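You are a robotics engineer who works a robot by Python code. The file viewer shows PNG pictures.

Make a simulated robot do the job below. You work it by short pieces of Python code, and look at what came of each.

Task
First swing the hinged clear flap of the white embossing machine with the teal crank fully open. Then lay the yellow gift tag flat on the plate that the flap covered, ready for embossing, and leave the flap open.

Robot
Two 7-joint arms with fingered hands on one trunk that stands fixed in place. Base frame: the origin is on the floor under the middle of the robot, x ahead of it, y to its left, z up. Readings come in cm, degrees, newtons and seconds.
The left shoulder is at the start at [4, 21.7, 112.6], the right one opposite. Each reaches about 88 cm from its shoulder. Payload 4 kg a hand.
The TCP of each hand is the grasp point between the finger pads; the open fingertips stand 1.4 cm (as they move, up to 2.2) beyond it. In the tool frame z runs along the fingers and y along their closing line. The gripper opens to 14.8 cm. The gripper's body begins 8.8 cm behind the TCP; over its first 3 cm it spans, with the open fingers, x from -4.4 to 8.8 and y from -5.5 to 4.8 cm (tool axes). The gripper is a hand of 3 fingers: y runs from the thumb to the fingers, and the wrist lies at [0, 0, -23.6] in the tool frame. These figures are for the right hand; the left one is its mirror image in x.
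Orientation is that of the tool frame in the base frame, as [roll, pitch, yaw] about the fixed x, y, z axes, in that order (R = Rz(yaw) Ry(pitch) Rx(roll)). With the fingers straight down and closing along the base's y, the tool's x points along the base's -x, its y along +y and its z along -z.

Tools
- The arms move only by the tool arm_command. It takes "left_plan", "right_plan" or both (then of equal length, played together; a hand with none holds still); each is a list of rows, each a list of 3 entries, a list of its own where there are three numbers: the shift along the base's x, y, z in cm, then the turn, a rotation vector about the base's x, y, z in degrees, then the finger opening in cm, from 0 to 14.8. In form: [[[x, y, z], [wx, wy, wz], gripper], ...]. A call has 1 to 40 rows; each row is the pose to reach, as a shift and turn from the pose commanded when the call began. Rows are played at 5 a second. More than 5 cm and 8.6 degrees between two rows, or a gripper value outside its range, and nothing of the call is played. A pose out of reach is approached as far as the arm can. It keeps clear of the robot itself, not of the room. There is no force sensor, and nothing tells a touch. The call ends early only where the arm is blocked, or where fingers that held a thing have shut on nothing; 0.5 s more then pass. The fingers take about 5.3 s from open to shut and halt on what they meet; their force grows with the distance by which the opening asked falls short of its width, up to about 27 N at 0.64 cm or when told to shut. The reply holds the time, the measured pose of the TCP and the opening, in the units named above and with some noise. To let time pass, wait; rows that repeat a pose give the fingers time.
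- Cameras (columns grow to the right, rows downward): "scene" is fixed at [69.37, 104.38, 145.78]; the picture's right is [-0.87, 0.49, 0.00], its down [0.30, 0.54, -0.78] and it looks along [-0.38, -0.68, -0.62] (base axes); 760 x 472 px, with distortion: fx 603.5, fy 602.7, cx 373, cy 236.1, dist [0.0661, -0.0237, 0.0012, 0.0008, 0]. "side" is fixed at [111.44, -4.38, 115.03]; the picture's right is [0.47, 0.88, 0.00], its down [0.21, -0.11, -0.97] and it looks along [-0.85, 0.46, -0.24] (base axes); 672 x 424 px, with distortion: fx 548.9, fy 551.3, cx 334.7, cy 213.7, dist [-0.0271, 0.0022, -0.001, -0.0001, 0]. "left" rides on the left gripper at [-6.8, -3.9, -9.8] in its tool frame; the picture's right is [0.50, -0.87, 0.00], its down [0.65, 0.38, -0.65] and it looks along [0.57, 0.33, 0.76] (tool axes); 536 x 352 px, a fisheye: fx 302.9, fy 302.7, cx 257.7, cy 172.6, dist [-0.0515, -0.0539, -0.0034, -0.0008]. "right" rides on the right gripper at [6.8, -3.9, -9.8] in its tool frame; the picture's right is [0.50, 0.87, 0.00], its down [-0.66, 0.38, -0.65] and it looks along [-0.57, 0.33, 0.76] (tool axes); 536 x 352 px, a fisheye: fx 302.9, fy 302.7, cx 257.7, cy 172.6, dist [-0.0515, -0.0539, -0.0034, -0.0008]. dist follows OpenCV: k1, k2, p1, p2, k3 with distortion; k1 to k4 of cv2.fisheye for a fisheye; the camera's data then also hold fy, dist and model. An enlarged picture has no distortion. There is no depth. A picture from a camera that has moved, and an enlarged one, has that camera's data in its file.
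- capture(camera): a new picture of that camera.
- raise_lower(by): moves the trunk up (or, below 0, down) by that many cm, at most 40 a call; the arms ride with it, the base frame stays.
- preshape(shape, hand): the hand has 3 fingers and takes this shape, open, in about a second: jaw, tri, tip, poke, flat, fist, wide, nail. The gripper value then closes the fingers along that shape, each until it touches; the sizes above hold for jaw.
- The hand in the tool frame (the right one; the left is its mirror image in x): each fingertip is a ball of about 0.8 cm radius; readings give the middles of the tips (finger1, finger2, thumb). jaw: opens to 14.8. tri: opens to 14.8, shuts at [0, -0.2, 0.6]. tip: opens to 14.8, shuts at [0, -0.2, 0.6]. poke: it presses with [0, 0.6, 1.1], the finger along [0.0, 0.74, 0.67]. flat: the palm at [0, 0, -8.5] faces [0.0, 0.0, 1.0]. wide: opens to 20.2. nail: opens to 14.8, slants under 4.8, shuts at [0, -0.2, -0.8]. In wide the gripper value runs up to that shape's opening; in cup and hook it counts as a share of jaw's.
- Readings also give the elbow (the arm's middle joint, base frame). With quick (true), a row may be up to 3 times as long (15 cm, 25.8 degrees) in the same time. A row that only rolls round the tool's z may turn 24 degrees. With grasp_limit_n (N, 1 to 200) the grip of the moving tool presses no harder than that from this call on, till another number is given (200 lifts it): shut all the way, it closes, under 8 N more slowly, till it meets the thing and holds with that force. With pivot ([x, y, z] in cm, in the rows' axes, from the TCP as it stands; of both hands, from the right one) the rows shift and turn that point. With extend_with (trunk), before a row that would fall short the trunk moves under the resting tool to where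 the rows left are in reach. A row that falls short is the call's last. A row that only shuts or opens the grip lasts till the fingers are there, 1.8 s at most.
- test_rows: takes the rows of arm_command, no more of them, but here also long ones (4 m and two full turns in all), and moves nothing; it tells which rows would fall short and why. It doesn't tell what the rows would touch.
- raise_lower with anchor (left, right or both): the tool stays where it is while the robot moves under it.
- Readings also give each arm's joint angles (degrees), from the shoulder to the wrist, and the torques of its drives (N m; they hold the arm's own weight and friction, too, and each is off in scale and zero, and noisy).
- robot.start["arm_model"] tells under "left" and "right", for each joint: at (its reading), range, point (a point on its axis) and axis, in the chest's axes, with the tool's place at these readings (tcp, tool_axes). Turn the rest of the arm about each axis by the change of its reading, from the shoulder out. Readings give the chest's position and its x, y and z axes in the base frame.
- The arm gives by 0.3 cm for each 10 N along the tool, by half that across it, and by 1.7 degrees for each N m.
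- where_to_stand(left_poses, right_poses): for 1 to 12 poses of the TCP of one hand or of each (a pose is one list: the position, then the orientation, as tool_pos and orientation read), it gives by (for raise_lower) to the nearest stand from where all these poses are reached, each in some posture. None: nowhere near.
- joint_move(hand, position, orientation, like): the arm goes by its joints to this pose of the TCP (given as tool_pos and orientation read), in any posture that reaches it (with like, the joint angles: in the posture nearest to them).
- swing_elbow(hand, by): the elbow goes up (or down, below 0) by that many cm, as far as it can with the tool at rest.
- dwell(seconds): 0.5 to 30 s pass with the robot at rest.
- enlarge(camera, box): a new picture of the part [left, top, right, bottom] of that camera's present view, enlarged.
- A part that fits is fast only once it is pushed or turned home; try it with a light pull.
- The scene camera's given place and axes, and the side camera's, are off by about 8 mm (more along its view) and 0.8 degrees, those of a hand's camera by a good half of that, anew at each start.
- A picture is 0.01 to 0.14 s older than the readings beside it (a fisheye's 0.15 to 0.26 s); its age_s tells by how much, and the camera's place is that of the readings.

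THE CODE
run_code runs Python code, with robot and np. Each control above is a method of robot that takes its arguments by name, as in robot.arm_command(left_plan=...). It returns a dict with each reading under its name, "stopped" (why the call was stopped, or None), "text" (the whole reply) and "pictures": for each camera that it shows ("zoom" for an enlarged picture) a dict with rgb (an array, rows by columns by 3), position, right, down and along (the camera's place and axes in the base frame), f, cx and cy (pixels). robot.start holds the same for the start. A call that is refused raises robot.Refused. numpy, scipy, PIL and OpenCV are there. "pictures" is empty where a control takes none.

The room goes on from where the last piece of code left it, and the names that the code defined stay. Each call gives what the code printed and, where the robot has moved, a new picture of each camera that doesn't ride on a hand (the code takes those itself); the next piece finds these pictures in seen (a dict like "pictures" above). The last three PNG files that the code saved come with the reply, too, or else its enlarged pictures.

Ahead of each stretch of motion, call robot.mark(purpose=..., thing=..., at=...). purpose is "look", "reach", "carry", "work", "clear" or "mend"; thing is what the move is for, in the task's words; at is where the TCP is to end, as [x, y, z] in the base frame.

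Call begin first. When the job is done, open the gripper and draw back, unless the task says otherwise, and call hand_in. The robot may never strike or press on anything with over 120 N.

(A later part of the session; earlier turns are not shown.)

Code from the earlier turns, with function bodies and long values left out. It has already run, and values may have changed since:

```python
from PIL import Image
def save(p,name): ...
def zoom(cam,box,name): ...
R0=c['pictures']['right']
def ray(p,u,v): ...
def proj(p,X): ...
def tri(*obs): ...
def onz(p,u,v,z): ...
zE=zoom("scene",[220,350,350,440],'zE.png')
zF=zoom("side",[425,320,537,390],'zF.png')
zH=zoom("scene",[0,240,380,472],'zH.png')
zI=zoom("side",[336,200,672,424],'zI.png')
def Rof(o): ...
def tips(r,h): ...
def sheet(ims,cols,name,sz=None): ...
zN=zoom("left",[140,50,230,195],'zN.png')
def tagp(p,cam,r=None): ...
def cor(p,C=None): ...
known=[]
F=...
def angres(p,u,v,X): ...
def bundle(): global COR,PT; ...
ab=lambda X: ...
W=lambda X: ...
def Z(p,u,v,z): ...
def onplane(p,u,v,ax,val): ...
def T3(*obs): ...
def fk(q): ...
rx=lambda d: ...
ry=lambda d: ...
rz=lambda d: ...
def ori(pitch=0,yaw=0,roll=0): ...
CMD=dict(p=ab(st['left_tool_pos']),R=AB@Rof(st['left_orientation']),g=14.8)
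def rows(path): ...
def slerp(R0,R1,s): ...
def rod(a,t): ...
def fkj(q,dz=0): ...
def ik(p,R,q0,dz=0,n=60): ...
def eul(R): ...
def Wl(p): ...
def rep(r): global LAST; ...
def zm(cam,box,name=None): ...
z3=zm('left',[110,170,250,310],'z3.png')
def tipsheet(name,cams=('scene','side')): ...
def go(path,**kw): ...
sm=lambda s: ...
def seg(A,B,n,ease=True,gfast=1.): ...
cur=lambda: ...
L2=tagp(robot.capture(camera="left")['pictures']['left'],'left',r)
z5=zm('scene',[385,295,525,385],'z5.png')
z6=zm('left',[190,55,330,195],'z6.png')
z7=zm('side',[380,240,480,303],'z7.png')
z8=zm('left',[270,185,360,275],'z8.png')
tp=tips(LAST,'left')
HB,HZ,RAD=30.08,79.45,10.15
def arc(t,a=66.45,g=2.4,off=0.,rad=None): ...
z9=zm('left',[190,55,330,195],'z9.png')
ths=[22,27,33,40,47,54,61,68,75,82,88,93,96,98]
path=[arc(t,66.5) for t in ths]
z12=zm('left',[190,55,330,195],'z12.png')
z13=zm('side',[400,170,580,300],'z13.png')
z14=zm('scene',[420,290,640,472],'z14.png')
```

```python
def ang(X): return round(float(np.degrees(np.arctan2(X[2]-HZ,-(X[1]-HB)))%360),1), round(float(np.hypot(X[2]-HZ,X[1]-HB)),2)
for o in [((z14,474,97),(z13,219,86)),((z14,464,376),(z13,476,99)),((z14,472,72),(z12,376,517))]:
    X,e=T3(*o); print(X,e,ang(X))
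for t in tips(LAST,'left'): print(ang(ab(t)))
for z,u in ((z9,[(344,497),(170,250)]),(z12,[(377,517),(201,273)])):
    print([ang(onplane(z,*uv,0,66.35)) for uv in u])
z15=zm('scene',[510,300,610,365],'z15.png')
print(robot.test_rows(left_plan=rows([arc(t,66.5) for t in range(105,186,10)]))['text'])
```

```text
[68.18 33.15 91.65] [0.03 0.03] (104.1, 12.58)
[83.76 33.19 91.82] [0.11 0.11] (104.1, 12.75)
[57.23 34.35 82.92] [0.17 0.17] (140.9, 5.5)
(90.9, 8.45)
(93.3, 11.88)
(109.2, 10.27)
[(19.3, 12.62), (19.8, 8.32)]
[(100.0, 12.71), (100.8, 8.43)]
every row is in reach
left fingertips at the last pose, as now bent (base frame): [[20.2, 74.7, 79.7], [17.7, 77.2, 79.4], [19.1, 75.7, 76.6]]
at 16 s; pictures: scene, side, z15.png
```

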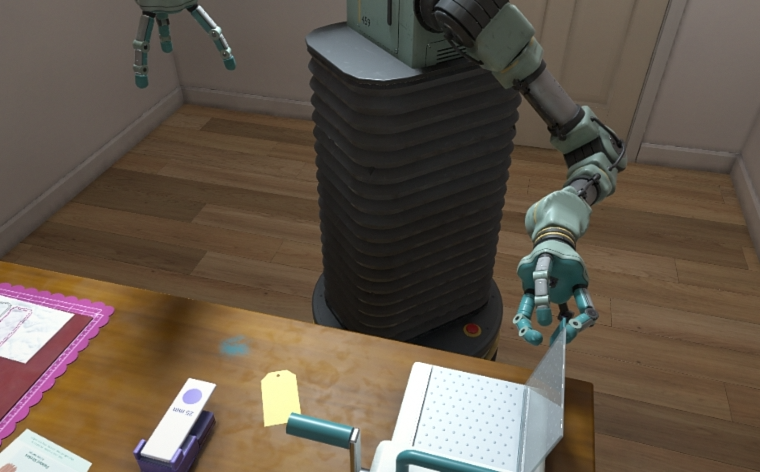

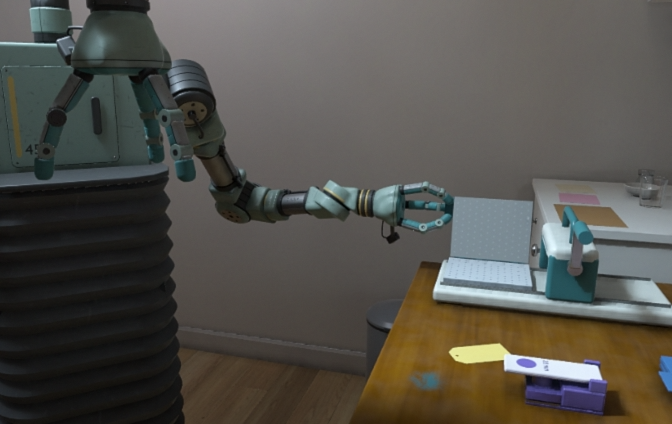

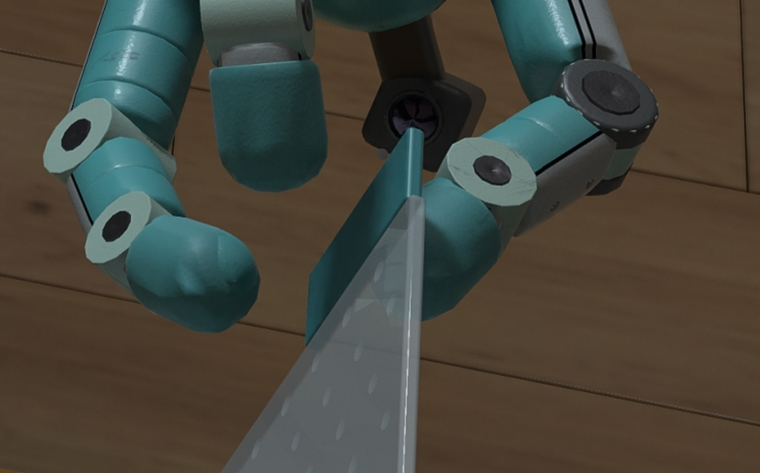

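```python
def tharc(t,g,a=66.35): return arc(t,a,g,off=-(g-2.4)/2)
path=[tharc(98+3*i,min(6.4,2.4+0.5*i)) for i in range(1,9)]
robot.mark(purpose="work",thing="clear flap",at=Wl(path[-1][0]))
r=go(path)
z13=zm('side',[400,170,580,300],'z13.png')
z14=zm('scene',[460,290,680,472],'z14.png')
z12=zm('left',[150,25,400,255],'z12.png')
for t in tips(LAST,'left'): print(ang(ab(t)))
```

```text
t 18.0 stopped None tcp [66.34 33.83 89.02] err [-0.01  0.07 -0.1 ] rot err [0.3 0.  0.1] g 6.21
 q [-39.5, 21.0, 55.6, 115.9, 1.5, -18.8, -7.5] tau [-4.37, 7.38, 5.38, 4.29, -0.02, 0.53, 0.22] chest [0.27, 0.26, 112.57]
 tips tool [[-3.45, 2.02, 0.65], [3.47, 1.91, 0.62], [-0.02, -4.0, 0.57]] 
 tips ab [[67.0, 30.3, 87.15], [66.96, 34.03, 92.98], [66.9, 37.22, 86.9]]
(91.6, 7.7)
(106.3, 14.09)
(133.8, 10.32)
at 18 s; pictures: scene, side, z13.png, z14.png, z12.png
```

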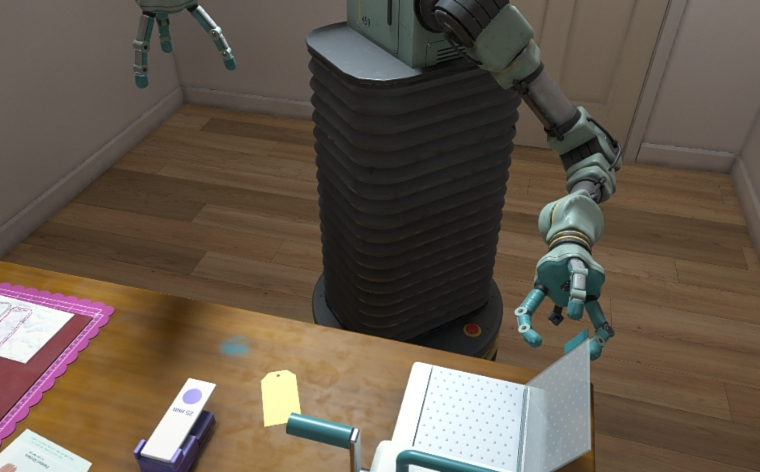

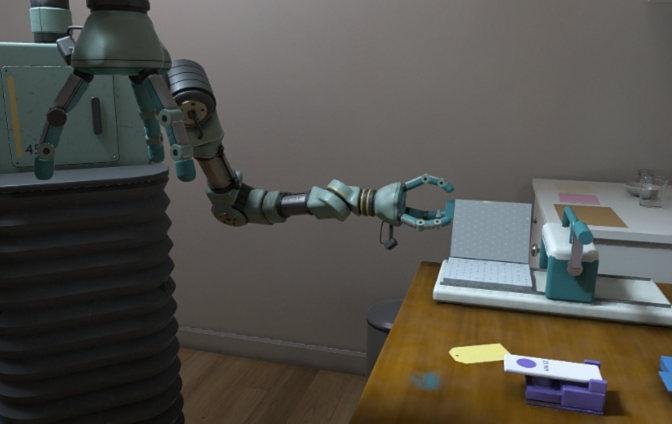

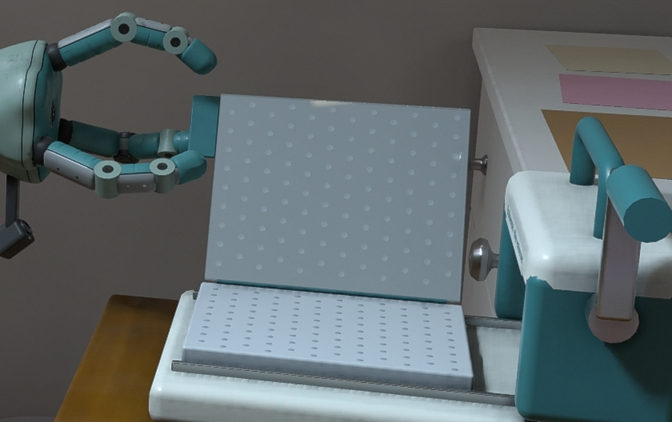

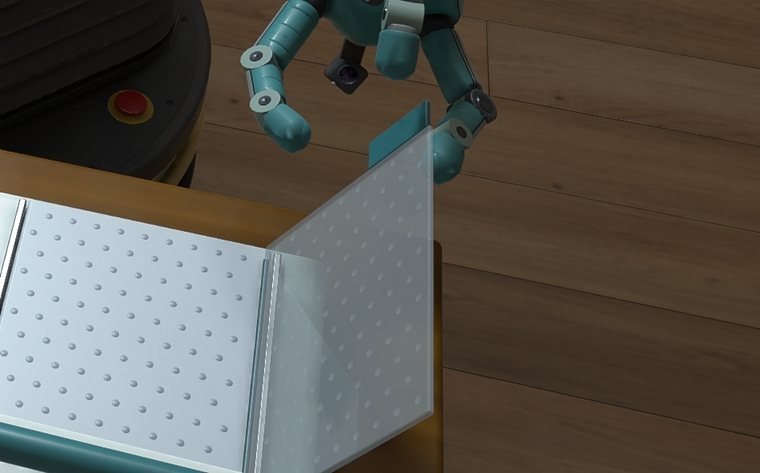

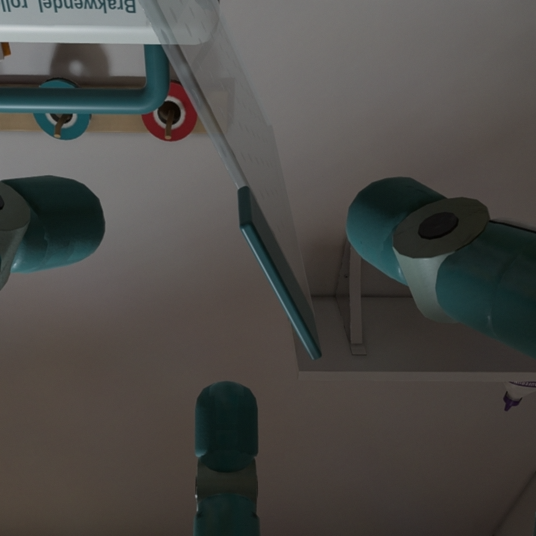

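```python
for o in [((z14,433,126),(z13,222,94)),((z14,433,412),(z13,470,108))]:
    X,e=T3(*o); print(X,e,ang(X))
print([ang(onplane(z12,*uv,0,66.35)) for uv in [(321,356),(250,225)]])
z13b=zm('side',[400,170,580,300],'z13.png')
z14b=zm('scene',[460,290,680,472],'z14.png')
z12b=zm('left',[150,25,400,255],'z12.png')
```

```text
[68.19 36.12 90.55] [0.05 0.05] (118.6, 12.63)
[83.7  36.15 90.59] [0.05 0.05] (118.6, 12.68)
[(120.6, 12.87), (121.1, 8.65)]
at 18 s; pictures: z13.png, z14.png, z12.png
```

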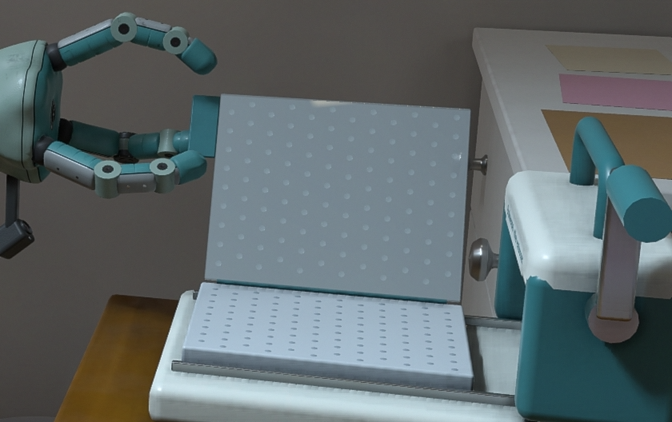

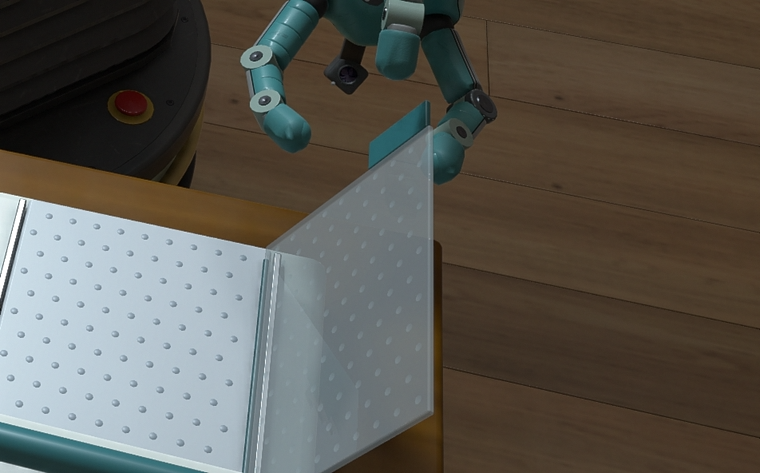

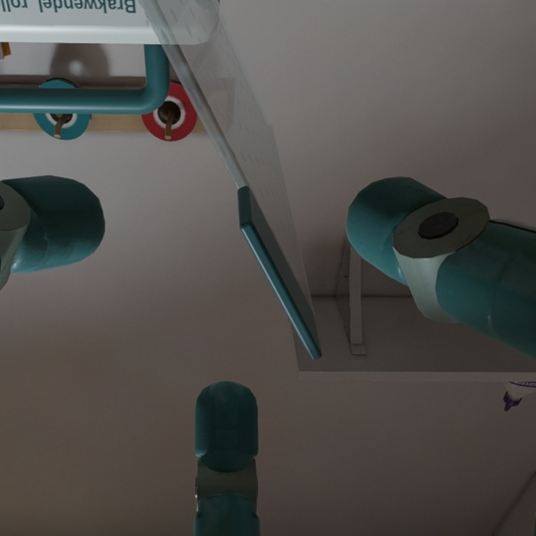

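```python
from scipy.interpolate import CubicSpline
print('handle',T3((z3,193,174),(L2,206,309)),T3((z3,205,277),(L2,207,338)))
zt=74.95
print('edge',[Z(zH,*uv,zt) for uv in [(500,145),(700,188)]],[Z(zI,*uv,zt) for uv in [(130,255)]],[Z(zN,*uv,zt) for uv in [(442,0)]])
tg={k:ab(PT[k]) for k in ('t0','t1','t2','t3','t4','t5')}
near=(tg['t1']+tg['t2'])/2; far=(tg['t4']+tg['t5'])/2; u=(far-near)/np.linalg.norm(far-near); yaw0=np.degrees(np.arctan2(u[1],u[0]))
print(near,far,yaw0)
PITCH=42
def press(c,yaw,pitch=PITCH,g=2.4):
    R=ori(pitch,yaw); return (np.array(c,float)-R@np.array([0,1.0,0.6]),R,g)
c0=near+u*5.8; c0[2]=75.85
hov=press(c0+[0,0,1.0],yaw0)
A=cur()
way=np.array([A[0],[63.2,33.2,89.1],[61.2,26,89],[63.5,13,87],[71,2.5,82.5],hov[0]])
d=np.r_[0,np.cumsum(np.linalg.norm(np.diff(way,axis=0),axis=1)**.75)]; cs=CubicSpline(d/d[-1],way,bc_type='natural')
N=28; path=[]
def trap(s,e=.2):
    s=np.clip(s,0,1); v=1/(1-e)
    return v*s*s/(2*e) if s<e else (1-v*(1-s)**2/(2*e) if s>1-e else v*(s-e/2))
for i in range(1,N+1):
    s=i/N; k=trap((s-.1)/.87,.15)
    path.append((cs(trap(s,.15)),slerp(A[1],hov[1],k),6.4-4*float(np.clip((s-.25)/.5,0,1))))
for p,R,g in path: print(p,R[:,2],round(g,1),'thumb',p+R@[0,-(g/2+.8),.6],'cam',p+R@[-6.8,-3.9,-9.8])
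PATH1=path
c1=np.array([58.1+5.8,1.0,75.85])
extra=[press(c0,yaw0),press(c1,0),(np.array([56,1,77.]),ori(20,0),2.4),(np.array([55.5,1,74.7]),ori(0,0),2.4),(np.array([59.1,1,74.7]),ori(0,0),2.4),(np.array([60,8,83.]),ori(0,0),2.4),(np.array([71.3,23.8,81.4]),ori(15,0),2.4)]
print(robot.test_rows(left_plan=rows(path+extra))['text'])
```

```text
handle (array([63.29,  6.91, 67.32]), array([0.06, 0.06])) (array([61.51,  3.65, 64.91]), array([0.14, 0.14]))
edge [array([ 61.11, -13.88,  74.95]), array([61.3 ,  3.15, 74.95])] [array([61.13, -1.39, 74.95])] [array([60.93, 10.4 , 74.95])]
[71.68 -4.95 74.96] [79.71 -0.73 74.96] 27.75694634384186
[66.16 33.76 89.12] [1. 0. 0.] 6.4 thumb [66.76 37.16 87.  ] cam [56.36 33.47 81.28]
[65.59 33.76 89.11] [1. 0. 0.] 6.4 thumb [66.19 37.15 86.99] cam [55.79 33.46 81.28]
[64.68 33.7  89.1 ] [ 1. -0. -0.] 6.4 thumb [65.28 37.09 86.99] cam [54.88 33.41 81.27]
[63.53 33.39 89.1 ] [ 1.   -0.   -0.01] 6.4 thumb [64.13 36.81 87.03] cam [53.66 33.27 81.34]
[62.48 32.46 89.1 ] [ 1.   -0.01 -0.03] 6.4 thumb [63.08 35.96 87.17] cam [52.47 32.76 81.55]
[61.8  30.94 89.11] [ 1.   -0.03 -0.06] 6.4 thumb [62.4  34.54 87.38] cam [51.56 31.88 81.91]
[61.4  29.01 89.09] [ 0.99 -0.04 -0.11] 6.4 thumb [62.02 32.74 87.65] cam [50.91 30.77 82.44]
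[61.23 26.87 89.04] [ 0.99 -0.05 -0.15] 6.1 thumb [61.87 30.56 87.94] cam [50.52 29.42 83.02]
[61.19 24.69 88.92] [ 0.98 -0.06 -0.2 ] 5.8 thumb [61.88 28.31 88.14] cam [50.31 27.98 83.61]
[61.28 22.55 88.74] [ 0.97 -0.06 -0.24] 5.5 thumb [62.01 26.06 88.26] cam [50.27 26.52 84.21]
[61.48 20.46 88.49] [ 0.95 -0.06 -0.29] 5.3 thumb [62.27 23.84 88.29] cam [50.4  25.04 84.8 ]
[61.82 18.41 88.18] [ 0.94 -0.06 -0.34] 5.0 thumb [62.67 21.64 88.23] cam [50.71 23.52 85.39]
[62.3  16.41 87.81] [ 0.92 -0.05 -0.38] 4.7 thumb [63.21 19.46 88.07] cam [51.21 21.98 85.95]
[62.92 14.45 87.37] [ 0.91 -0.03 -0.42] 4.4 thumb [63.9  17.31 87.83] cam [51.9  20.39 86.48]
[63.7  12.55 86.88] [ 0.89 -0.01 -0.46] 4.1 thumb [64.74 15.2  87.49] cam [52.81 18.77 86.98]
[64.64 10.69 86.32] [ 0.87  0.01 -0.5 ] 3.8 thumb [65.74 13.14 87.07] cam [53.91 17.11 87.44]
[65.7   8.91 85.71] [ 0.84  0.03 -0.53] 3.5 thumb [66.85 11.13 86.55] cam [55.19 15.43 87.84]
[66.86  7.21 85.05] [ 0.82  0.06 -0.57] 3.3 thumb [68.06  9.21 85.95] cam [56.61 13.74 88.18]
[68.1   5.62 84.32] [ 0.8   0.09 -0.59] 3.0 thumb [69.34  7.4  85.26] cam [58.15 12.05 88.45]
[69.39  4.14 83.54] [ 0.78  0.13 -0.62] 2.7 thumb [70.65  5.7  84.49] cam [59.78 10.39 88.64]
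[70.69  2.79 82.7 ] [ 0.75  0.17 -0.64] 2.4 thumb [71.98  4.15 83.63] cam [61.46  8.78 88.74]
[72.    1.6  81.81] [ 0.73  0.21 -0.65] 2.4 thumb [73.35  2.84 82.8 ] cam [63.17  7.22 88.73]
[73.29  0.53 80.87] [ 0.71  0.25 -0.66] 2.4 thumb [74.71  1.65 81.91] cam [64.89  5.71 88.63]
[74.57 -0.44 79.9 ] [ 0.69  0.29 -0.67] 2.4 thumb [76.06  0.57 80.97] cam [66.62  4.24 88.41]
[75.64 -1.2  79.07] [ 0.67  0.32 -0.67] 2.4 thumb [77.17 -0.29 80.15] cam [68.03  3.05 88.1 ]
[76.4  -1.73 78.47] [ 0.66  0.34 -0.67] 2.4 thumb [77.97 -0.87 79.56] cam [69.01  2.23 87.81]
[76.86 -2.04 78.11] [ 0.66  0.35 -0.67] 2.4 thumb [78.43 -1.21 79.2 ] cam [69.55  1.8  87.57]
[77.01 -2.15 77.99] [ 0.66  0.35 -0.67] 2.4 thumb [78.59 -1.32 79.08] cam [69.7   1.69 87.45]
every row is in reach
left fingertips at the last pose, as now bent (base frame): [[31.2, 69.7, 79.3], [36.1, 64.8, 79.4], [34.7, 68.4, 85.1]]
at 18 s; pictures: scene, side
```

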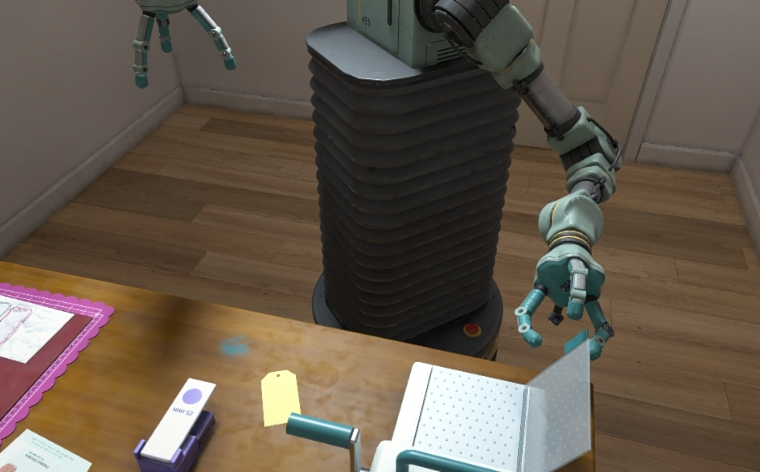

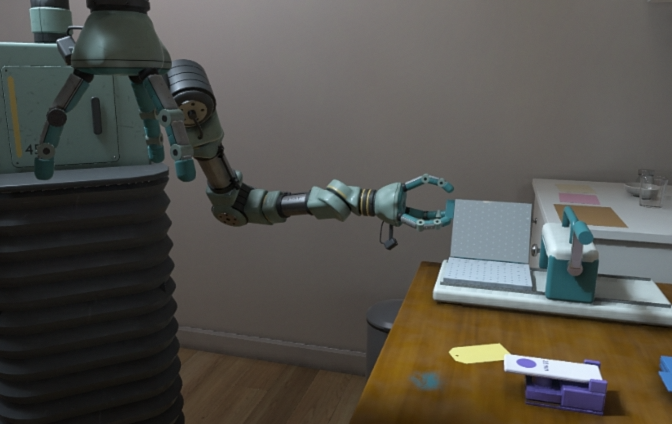

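```python
robot.mark(purpose="reach",thing="yellow gift tag",at=Wl(PATH1[-1][0]))
r=go(PATH1)
z16=zm('left',[140,60,340,260],'z16.png')
z17=zm('side',[420,305,540,380],'z17.png')
z18=zm('scene',[215,345,355,435],'z18.png')
for k in ('hole','t0','t1','t2','t3','t4','t5'): print(k,proj(cor(z16),PT[k]))
print(proj(cor(z17),tips(LAST,'left')),proj(cor(z18),tips(LAST,'left')))
```

```text
t 23.9 stopped None tcp [76.88 -2.22 77.96] err [-0.13 -0.07 -0.03] rot err [ 0.31  0.05 -0.06] g 2.54
 q [37.0, 39.0, -31.5, 84.5, 43.2, -123.9, -52.9] tau [16.38, 6.69, 4.27, 2.97, -0.62, -0.3, 0.1] chest [0.62, 0.26, 112.45]
 tips tool [[-1.68, 0.98, 0.43], [1.71, 0.97, 0.49], [0.01, -2.03, 0.57]] 
 tips ab [[75.8, -0.88, 76.95], [77.42, -3.86, 76.9], [78.46, -1.41, 79.09]]
hole [[ 44.69 435.27]]
t0 [[147.62 488.03]]
t1 [[ 63.37 509.59]]
t2 [[-45.72 429.64]]
t3 [[-49.91 328.41]]
t4 [[246.22  32.95]]
t5 [[363.98 216.24]]
[[344.79 173.07]
 [403.88 230.59]
 [450.57 121.51]] [[414.56 242.5 ]
 [286.34 267.97]
 [349.12 268.78]]
at 24 s; pictures: scene, side, z16.png, z17.png, z18.png
```

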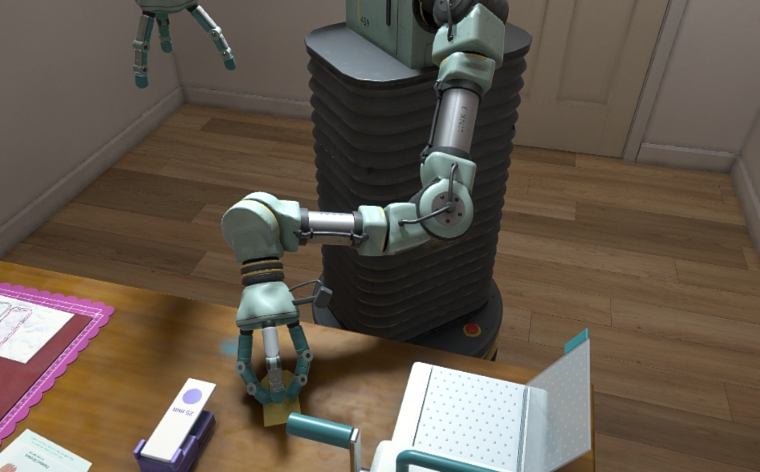

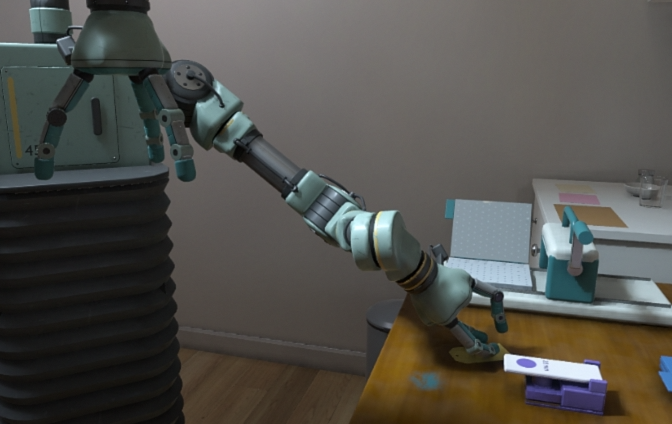

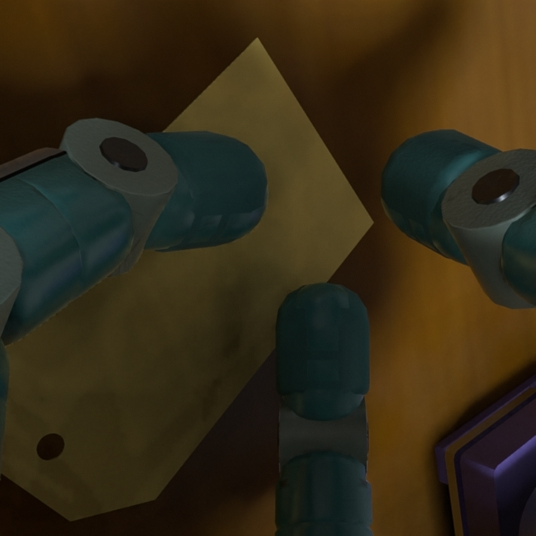

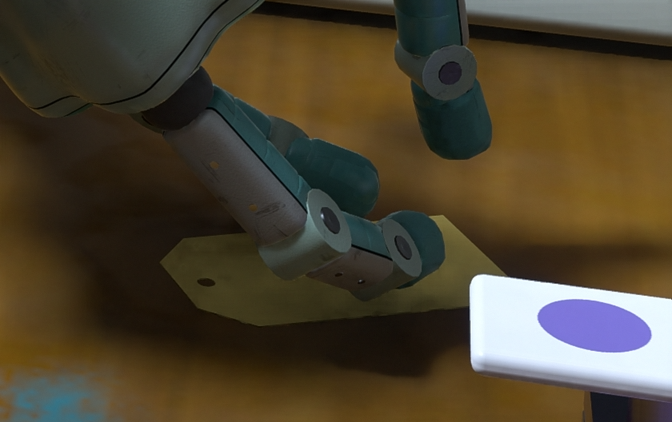

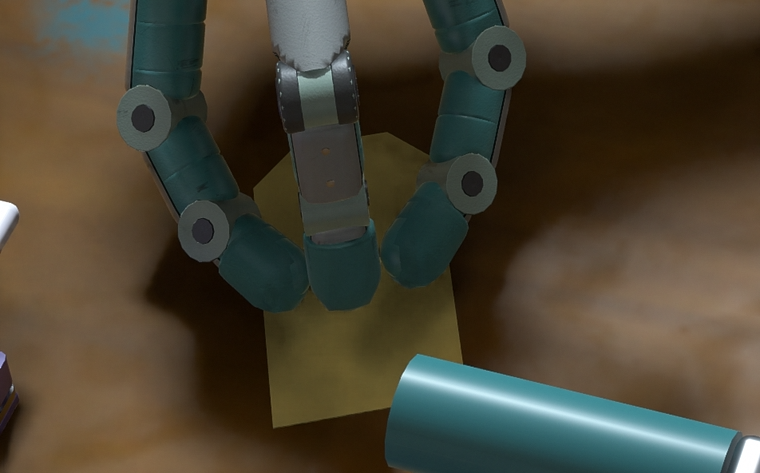

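```python
print(T3((z17,346,183),(z18,417,250)),T3((z17,408,243),(z18,273,273)))
print('tag by hand cam',T3((z16,258,37),(zF,444,141)),T3((z16,51,446),(zF,191,213)),T3((z16,374,222),(zE,273,401)))
v=np.array([-u[1],u[0],0]); c0=near+u*5.9+0.25*v; c0[2]=75.78
B=press(c0,yaw0)
robot.mark(purpose="reach",thing="yellow gift tag",at=Wl(B[0]))
r=go(seg(cur(),B,5))
z17b=zm('side',[420,305,540,380],'z17.png')
z16b=zm('left',[140,60,340,260],'z16.png')
```

```text
(array([75.83, -0.84, 76.65]), array([0.02, 0.02])) (array([77.54, -4.2 , 76.72]), array([0., 0.]))
tag by hand cam (array([78.6 ,  1.37, 75.07]), array([0.1, 0.1])) (array([72.41, -4.77, 75.09]), array([0., 0.])) (array([80.94, -3.01, 75.18]), array([0.1, 0.1]))
t 25.4 stopped None tcp [76.92 -1.9  76.98] err [-0.06 -0.02  0.06] rot err [ 0.18 -0.13  0.04] g 2.54
 q [36.2, 39.4, -32.1, 84.0, 42.4, -122.0, -52.9] tau [14.32, 7.4, 4.35, 2.86, -0.34, -0.23, 0.13] chest [0.59, 0.23, 112.45]
 tips tool [[-1.68, 0.98, 0.43], [1.71, 0.97, 0.49], [0.01, -2.03, 0.57]] 
 tips ab [[75.84, -0.56, 75.97], [77.47, -3.54, 75.93], [78.5, -1.08, 78.11]]
at 25 s; pictures: scene, side, z17.png, z16.png
```

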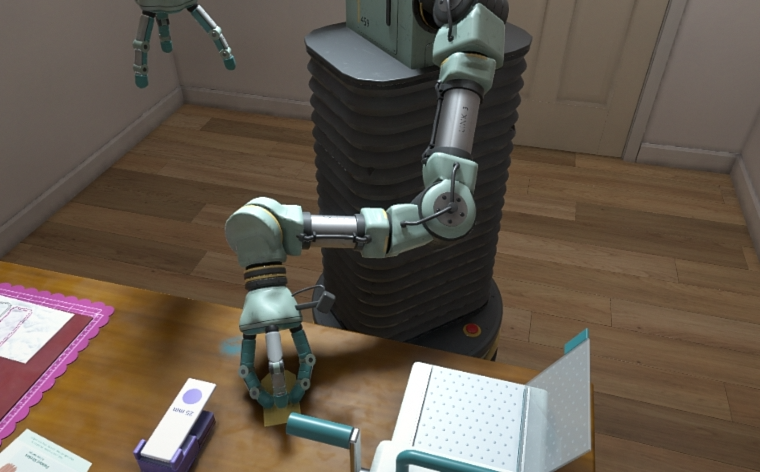

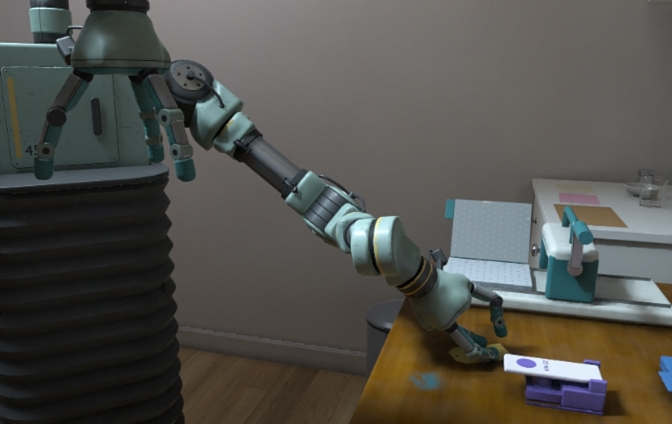

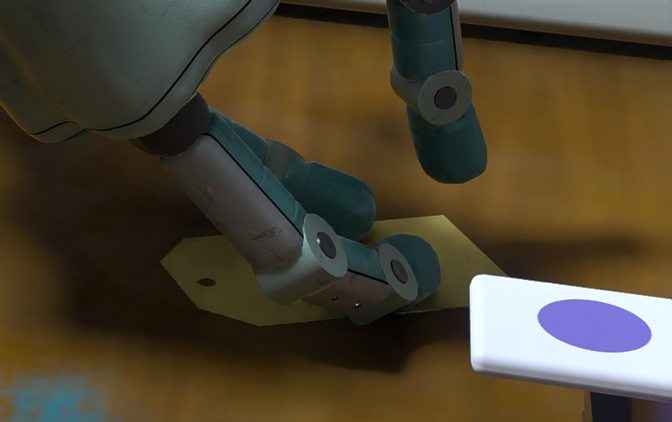

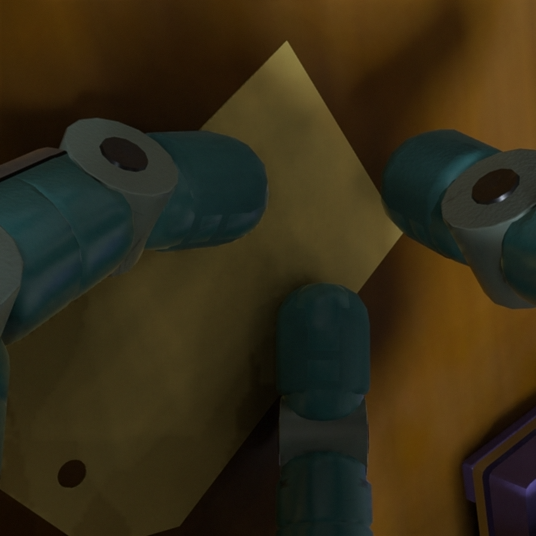

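```python
J=fkj(LAST['left_joint angles'])[3]; print('Nm per N up',-J[2]/100)
c0[2]=75.68; c1=np.array([58.1+5.9,1.0,75.68])
def slide(s): return press(c0+(c1-c0)*s,yaw0*(1-s))
path=[slide(s) for s in (0.0,.02,.06,.12,.18,.23,.26)]
robot.mark(purpose="work",thing="yellow gift tag",at=Wl(path[-1][0]))
r=go(path)
z18=zm('scene',[215,325,355,435],'z18.png')
z16c=zm('left',[140,60,340,260],'z16.png')
```

```text
Nm per N up [-0.51 -0.25 -0.18 -0.2   0.17  0.09  0.  ]
t 27.4 stopped None tcp [73.86 -1.19 76.91] err [ 0.2  -0.06  0.09] rot err [-0.06 -0.13  0.26] g 2.44
 q [29.4, 43.7, -31.1, 96.6, 44.8, -122.8, -53.1] tau [10.73, 6.97, 4.41, 2.77, 0.45, -0.12, 0.2] chest [0.51, 0.18, 112.39]
 tips tool [[-1.72, 1.05, 0.65], [1.82, 0.89, 0.52], [0.01, -2.03, 0.57]] 
 tips ab [[73.05, 0.34, 75.69], [74.32, -2.96, 75.9], [75.53, -0.56, 78.04]]
at 27 s; pictures: scene, side, z18.png, z16.png
```

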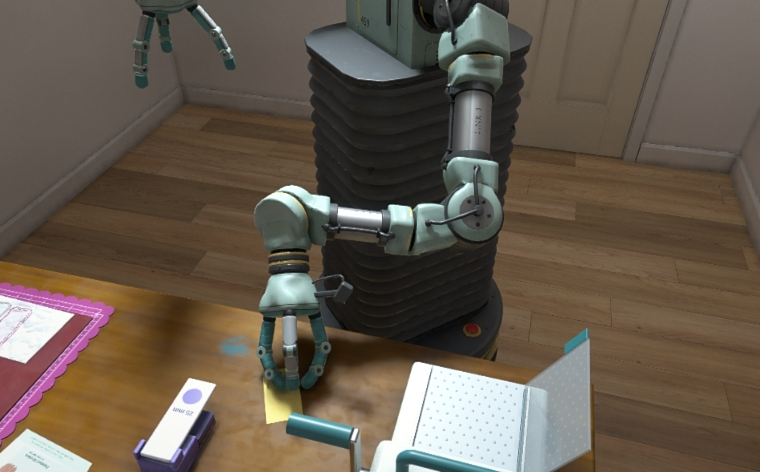

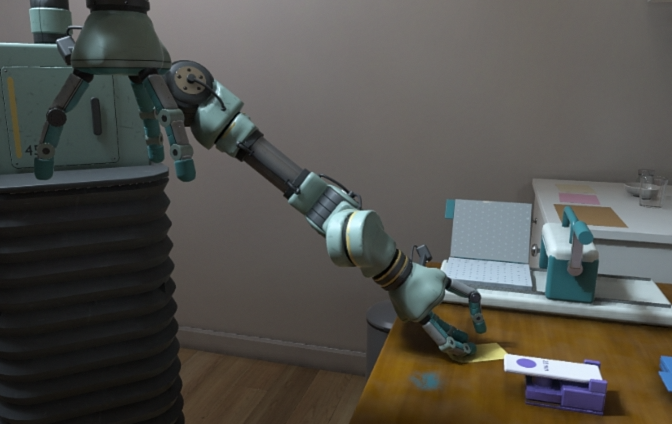

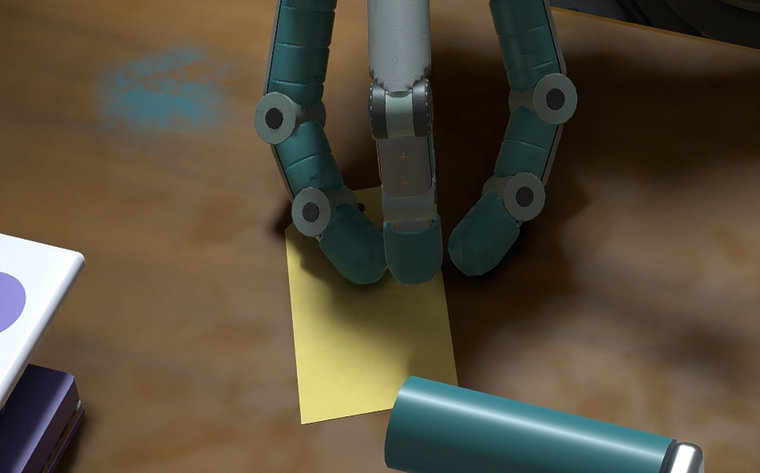

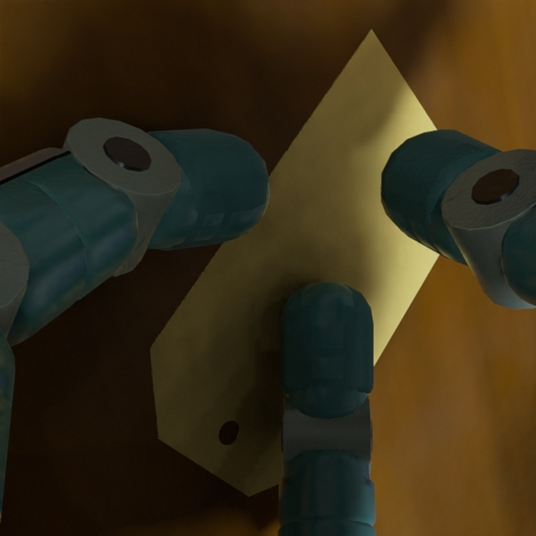

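```python
def bright(z,name,gam=.55):
    Image.fromarray((255*(np.asarray(z['rgb'])/255.)**gam).astype(np.uint8)).save(name)
print('t5',Z(z18,301,423,74.97),'t0',Z(z18,286,229,74.97),'hole',Z(z18,360,207,74.97))
for z,pp in ((z16,[(258,37),(51,446)]),(z16b,[(287,40),(72,473)]),(z16c,[(372,29),(229,433),(150,350),(158,439),(249,496)])):
    print([Z(z,*uv,75.05) for uv in pp])
z19=zm('side',[420,310,520,373]); bright(z19,'z19.png')
z20=zm('left',[195,120,305,240]); bright(z20,'z20.png',.45)
uv=proj(cor(R0),W([73.5,-1.5,76]))[0]; print(uv)
z21=zm('right',[uv[0]-30,uv[1]-30,uv[0]+30,uv[1]+30]); bright(z21,'z21.png')
```

```text
t5 [80.35 -2.92 74.97] t0 [73.41 -6.48 74.97] hole [71.88 -4.41 74.97]
[array([78.73,  1.4 , 75.05]), array([72.42, -4.79, 75.05])]
[array([78.79,  1.62, 75.05]), array([72.42, -4.64, 75.05])]
[array([78.29,  1.64, 75.05]), array([71.94, -4.6 , 75.05]), array([71.1 , -2.15, 75.05]), array([70.58, -3.79, 75.05]), array([71.84, -6.17, 75.05])]
[447.23 170.3 ]
at 27 s; pictures: z19.png, z20.png, z21.png
```

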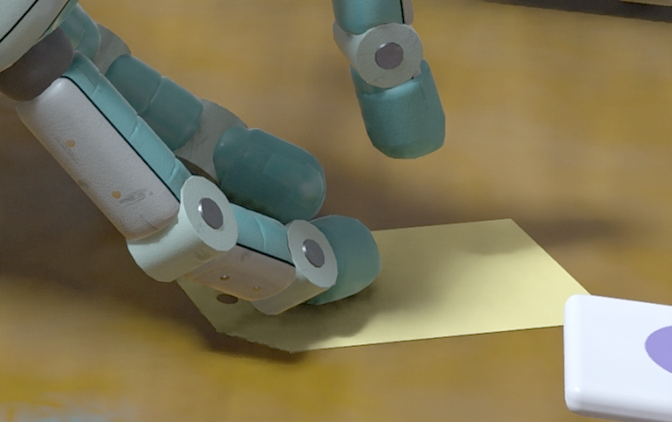

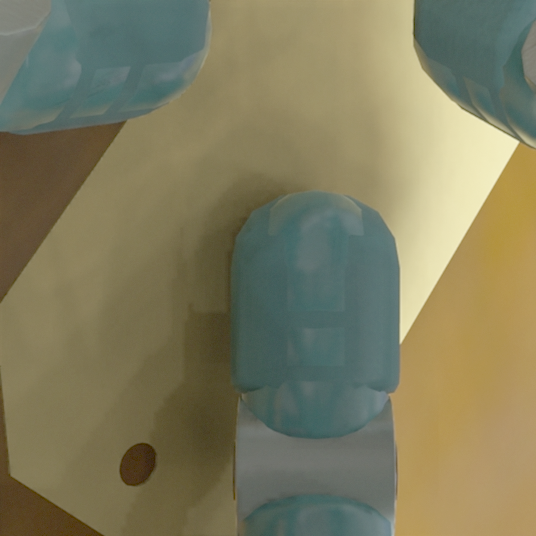

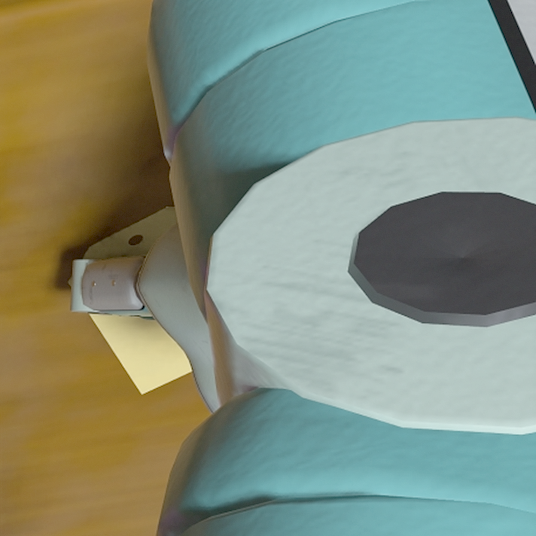

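```python
near=np.array([71.2,-4.9,75.0]); yaw0=27.2; u=np.array([np.cos(np.radians(yaw0)),np.sin(np.radians(yaw0)),0])
def poke(c,yaw=15,pitch=50,g=2.4):
    R=ori(pitch,yaw); return (np.array(c,float)-R@np.array([0,0,0.57]),R,g)
c0=near+u*5.6
for yw in (15,27):
    ex=[poke(c0+[0,0,4.5],yw),poke(c0+[0,0,.8],yw),poke([63.3,4,75.8],yw),(np.array([56,1,77.]),ori(20,yw),2.4),(np.array([55.5,1,74.7]),ori(0,yw),2.4),(np.array([59.1,2,74.7]),ori(0,yw),2.4),(np.array([60,8,83.]),ori(0,0),2.4),(np.array([71.3,23.8,81.4]),ori(15,yw-27),2.4)]
    print(yw,robot.test_rows(left_plan=rows(ex))['text'])
A=cur(); B=poke(c0+[0,0,4.8],20)
path=seg(A,B,7)
path=[(np.array([*(A[0]+(B[0]-A[0])*sm(max(0,(i+1-1.5)/5.5)))[:2],p[2]]),R,g) for i,(p,R,g) in enumerate(path)]
robot.mark(purpose="mend",thing="yellow gift tag",at=Wl(B[0]))
r=go(path)
r=robot.preshape(shape="poke",hand="left"); rep(r); print(r['left_shape'])
z19=zm('side',[410,280,550,380]); bright(z19,'z19.png')
z20=zm('left',[110,40,400,330]); bright(z20,'z20.png',.5)
z18=zm('scene',[205,315,365,435]); bright(z18,'z18.png')
```

```text
15 every row is in reach
left fingertips at the last pose, as now bent (base frame): [[32.9, 68.8, 80.3], [34.9, 65.9, 80.4], [34.5, 67.8, 83.2]]
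27 every row is in reach
left fingertips at the last pose, as now bent (base frame): [[32.6, 68.7, 80.3], [35.1, 66.2, 80.4], [34.4, 68.0, 83.2]]
t 29.2 stopped None tcp [75.7  -2.49 80.17] err [-0.13 -0.02 -0.07] rot err [ 0.22 -0.03 -0.  ] g 2.47
 q [36.4, 43.0, -26.7, 92.1, 56.4, -126.7, -59.1] tau [15.68, 7.25, 5.65, 2.98, -0.42, -0.37, 0.17] chest [0.56, 0.22, 112.39]
 tips tool [[-1.76, 1.04, 0.64], [1.68, 1.0, 0.65], [0.01, -2.03, 0.57]] 
 tips ab [[74.74, -0.96, 79.02], [75.95, -4.18, 79.02], [77.51, -1.84, 81.04]]
t 30.8 stopped None tcp [75.71 -2.47 80.18] err [-0.13 -0.   -0.06] rot err [ 0.32  0.01 -0.  ] g 0.0
 q [36.4, 43.0, -26.7, 92.1, 56.4, -126.7, -59.1] tau [15.44, 7.87, 4.94, 3.27, -0.48, -0.2, 0.18] chest [0.56, 0.22, 112.39]
 tips tool [[-1.45, 0.91, -3.01], [1.46, 0.8, -3.06], [-0.03, 0.51, 0.43]] 
 tips ab [[72.74, -2.01, 81.9], [73.79, -4.73, 82.0], [75.59, -2.48, 79.52]]
poke
at 31 s; pictures: scene, side, z19.png, z20.png, z18.png
```

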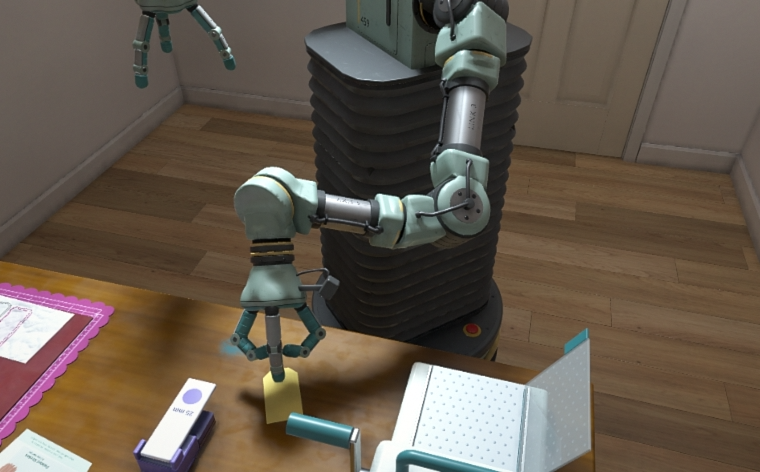

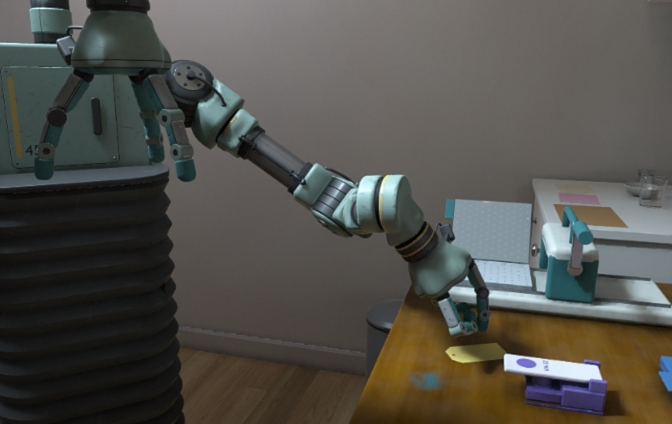

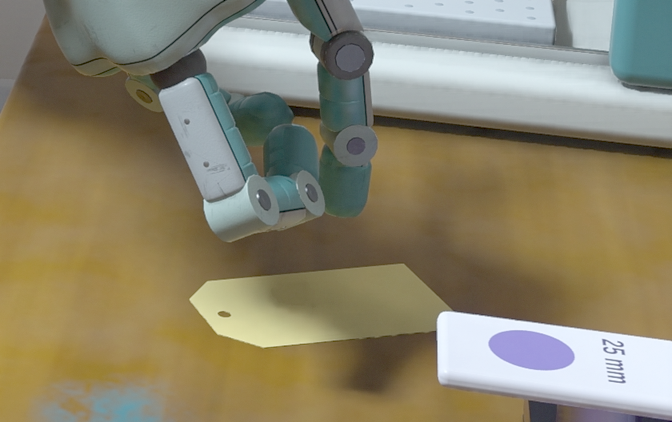

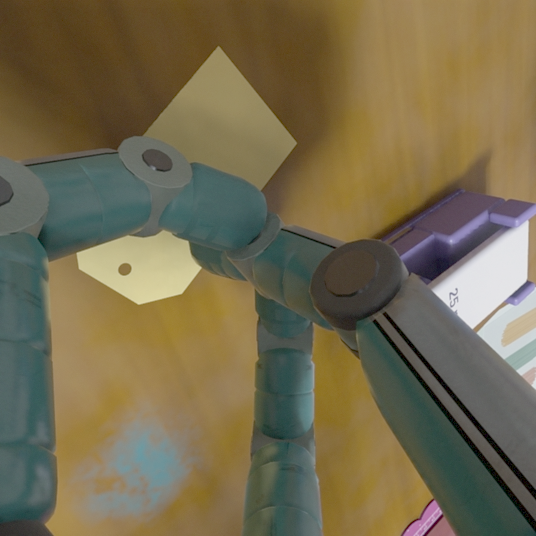

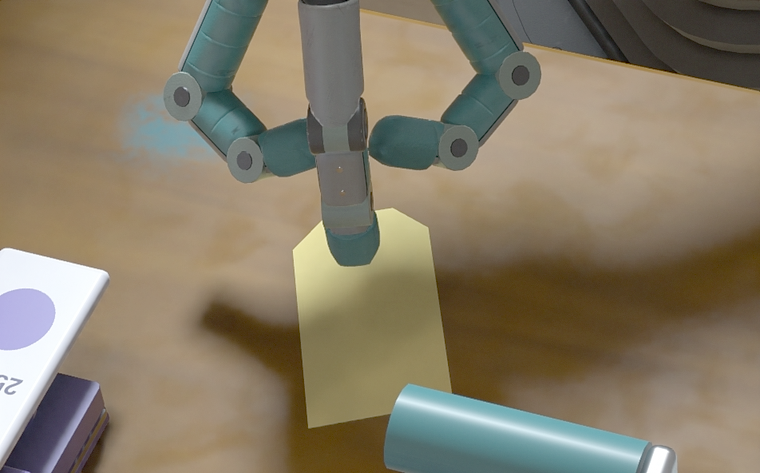

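```python
R=CMD['R']; ax=R@np.array([-.5,.866,0])
for o in [((z19,263,200),(z18,181,97)),((z19,311,193),(z18,245,160))]:
    X,e=T3(*o); low=X+1.75*ax; print(X,e,'lowest',low[2]-.85*np.sqrt(1-ax[2]**2),'tool',R.T@(X-CMD['p']))
print('thumb ball',T3((z19,344,196),(z18,353,243)),'thumb end',T3((z19,344,218),(z18,353,260)))
print('hole',Z(z19,224,314,74.97),Z(z20,125,269,75.05),'t5',Z(z18,308,428,74.97),'t4',Z(z19,404,263,74.97))
```

```text
[ 73.22 -10.    82.08] [0.01 0.01] lowest 80.39909432469406 tool [ 6.18  2.67 -4.65]
[74.65 -7.   81.2 ] [0.03 0.03] lowest 79.5214556461803 tool [ 3.86  1.42 -2.45]
thumb ball (array([75.71, -2.7 , 79.32]), array([0.05, 0.05])) thumb end (array([75.78, -2.75, 78.49]), array([0.03, 0.03]))
hole [71.91 -4.42 74.97] [72.05 -4.54 75.05] t5 [80.38 -2.89 74.97] t4 [78.07  1.59 74.97]
at 31 s; pictures: none, as the robot has not moved
```

```python
CMD['g']=14.8
A=cur(); B=(A[0]+[0.5,0.25,-3.72],A[1],14.8)
robot.mark(purpose="reach",thing="yellow gift tag",at=Wl(B[0]))
r=go(seg(A,B,7))
J=fkj(LAST['left_joint angles'])[3]; print('Nm per N up',-J[2]/100)
z19=zm('side',[420,310,520,373]); bright(z19,'z19.png')
z18=zm('scene',[215,325,355,435]); bright(z18,'z18.png')
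```

```text
t 32.7 stopped None tcp [76.43 -2.27 76.48] err [ 0.09 -0.05 -0.04] rot err [ 0.32  0.01 -0.  ] g 0.0
 q [34.9, 43.3, -29.8, 87.6, 50.9, -117.0, -61.9] tau [14.88, 7.59, 5.12, 3.13, -0.56, -0.14, 0.14] chest [0.56, 0.23, 112.39]
 tips tool [[-1.71, 1.01, -3.25], [1.66, 0.92, -3.28], [0.03, -0.02, 0.59]] 
 tips ab [[73.16, -1.65, 78.32], [74.36, -4.8, 78.39], [76.81, -2.16, 76.04]]
Nm per N up [-0.51 -0.25 -0.22 -0.21  0.15  0.06  0.  ]
at 33 s; pictures: scene, side, z19.png, z18.png
```

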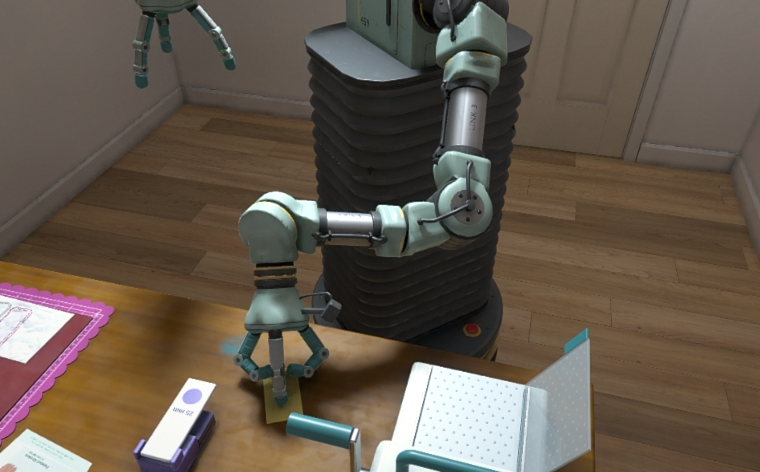

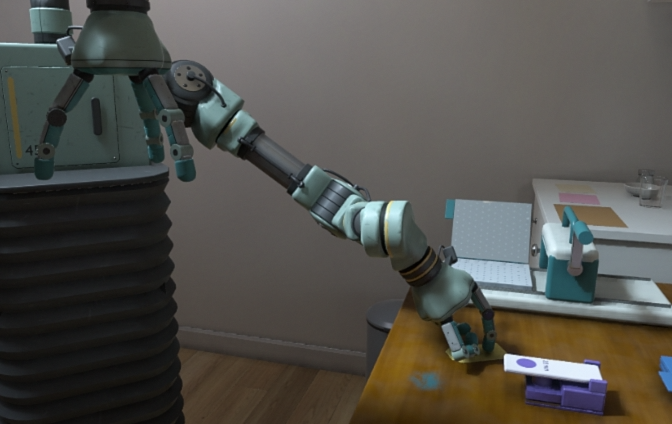

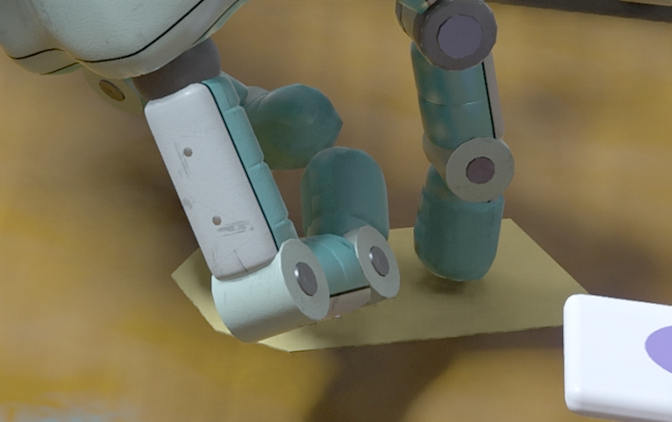

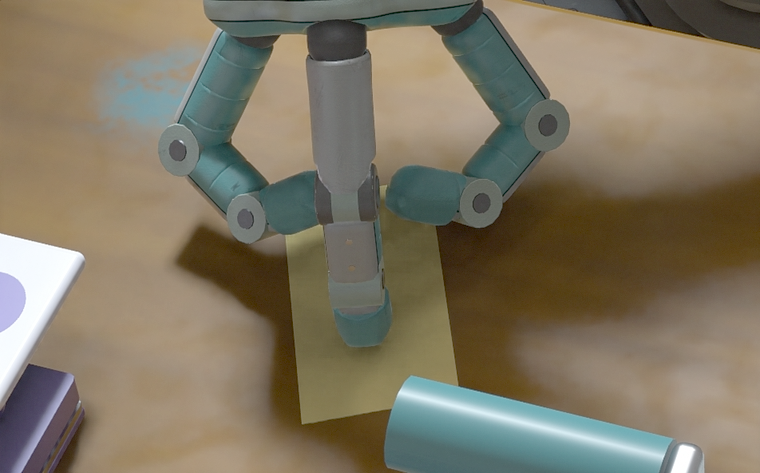

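```python
P0=CMD['p']+[0,0,-0.28]; RS=CMD['R']; DS=np.array([-12.95,4.5,0])
path=[(P0+[0,0,.08],RS,14.8),(P0,RS,14.8)]+[(P0+DS*s,RS,14.8) for s in (.02,.08,.16,.22,.25)]
robot.mark(purpose="work",thing="yellow gift tag",at=Wl(path[-1][0]))
r=go(path)
z19=zm('side',[420,310,520,373]); bright(z19,'z19.png')
z18=zm('scene',[215,325,355,435]); bright(z18,'z18.png')
```

```text
t 34.6 stopped None tcp [73.21 -1.07 76.26] err [0.11 0.02 0.02] rot err [ 0.22 -0.03 -0.  ] g 0.0
 q [29.7, 44.4, -27.6, 95.8, 53.8, -123.2, -56.1] tau [12.89, 7.52, 5.0, 3.57, -0.19, -0.29, 0.2] chest [0.53, 0.21, 112.39]
 tips tool [[-1.71, 1.01, -3.25], [1.66, 0.92, -3.28], [0.03, -0.02, 0.59]] 
 tips ab [[69.94, -0.45, 78.1], [71.14, -3.6, 78.17], [73.6, -0.97, 75.82]]
at 35 s; pictures: scene, side, z19.png, z18.png
```

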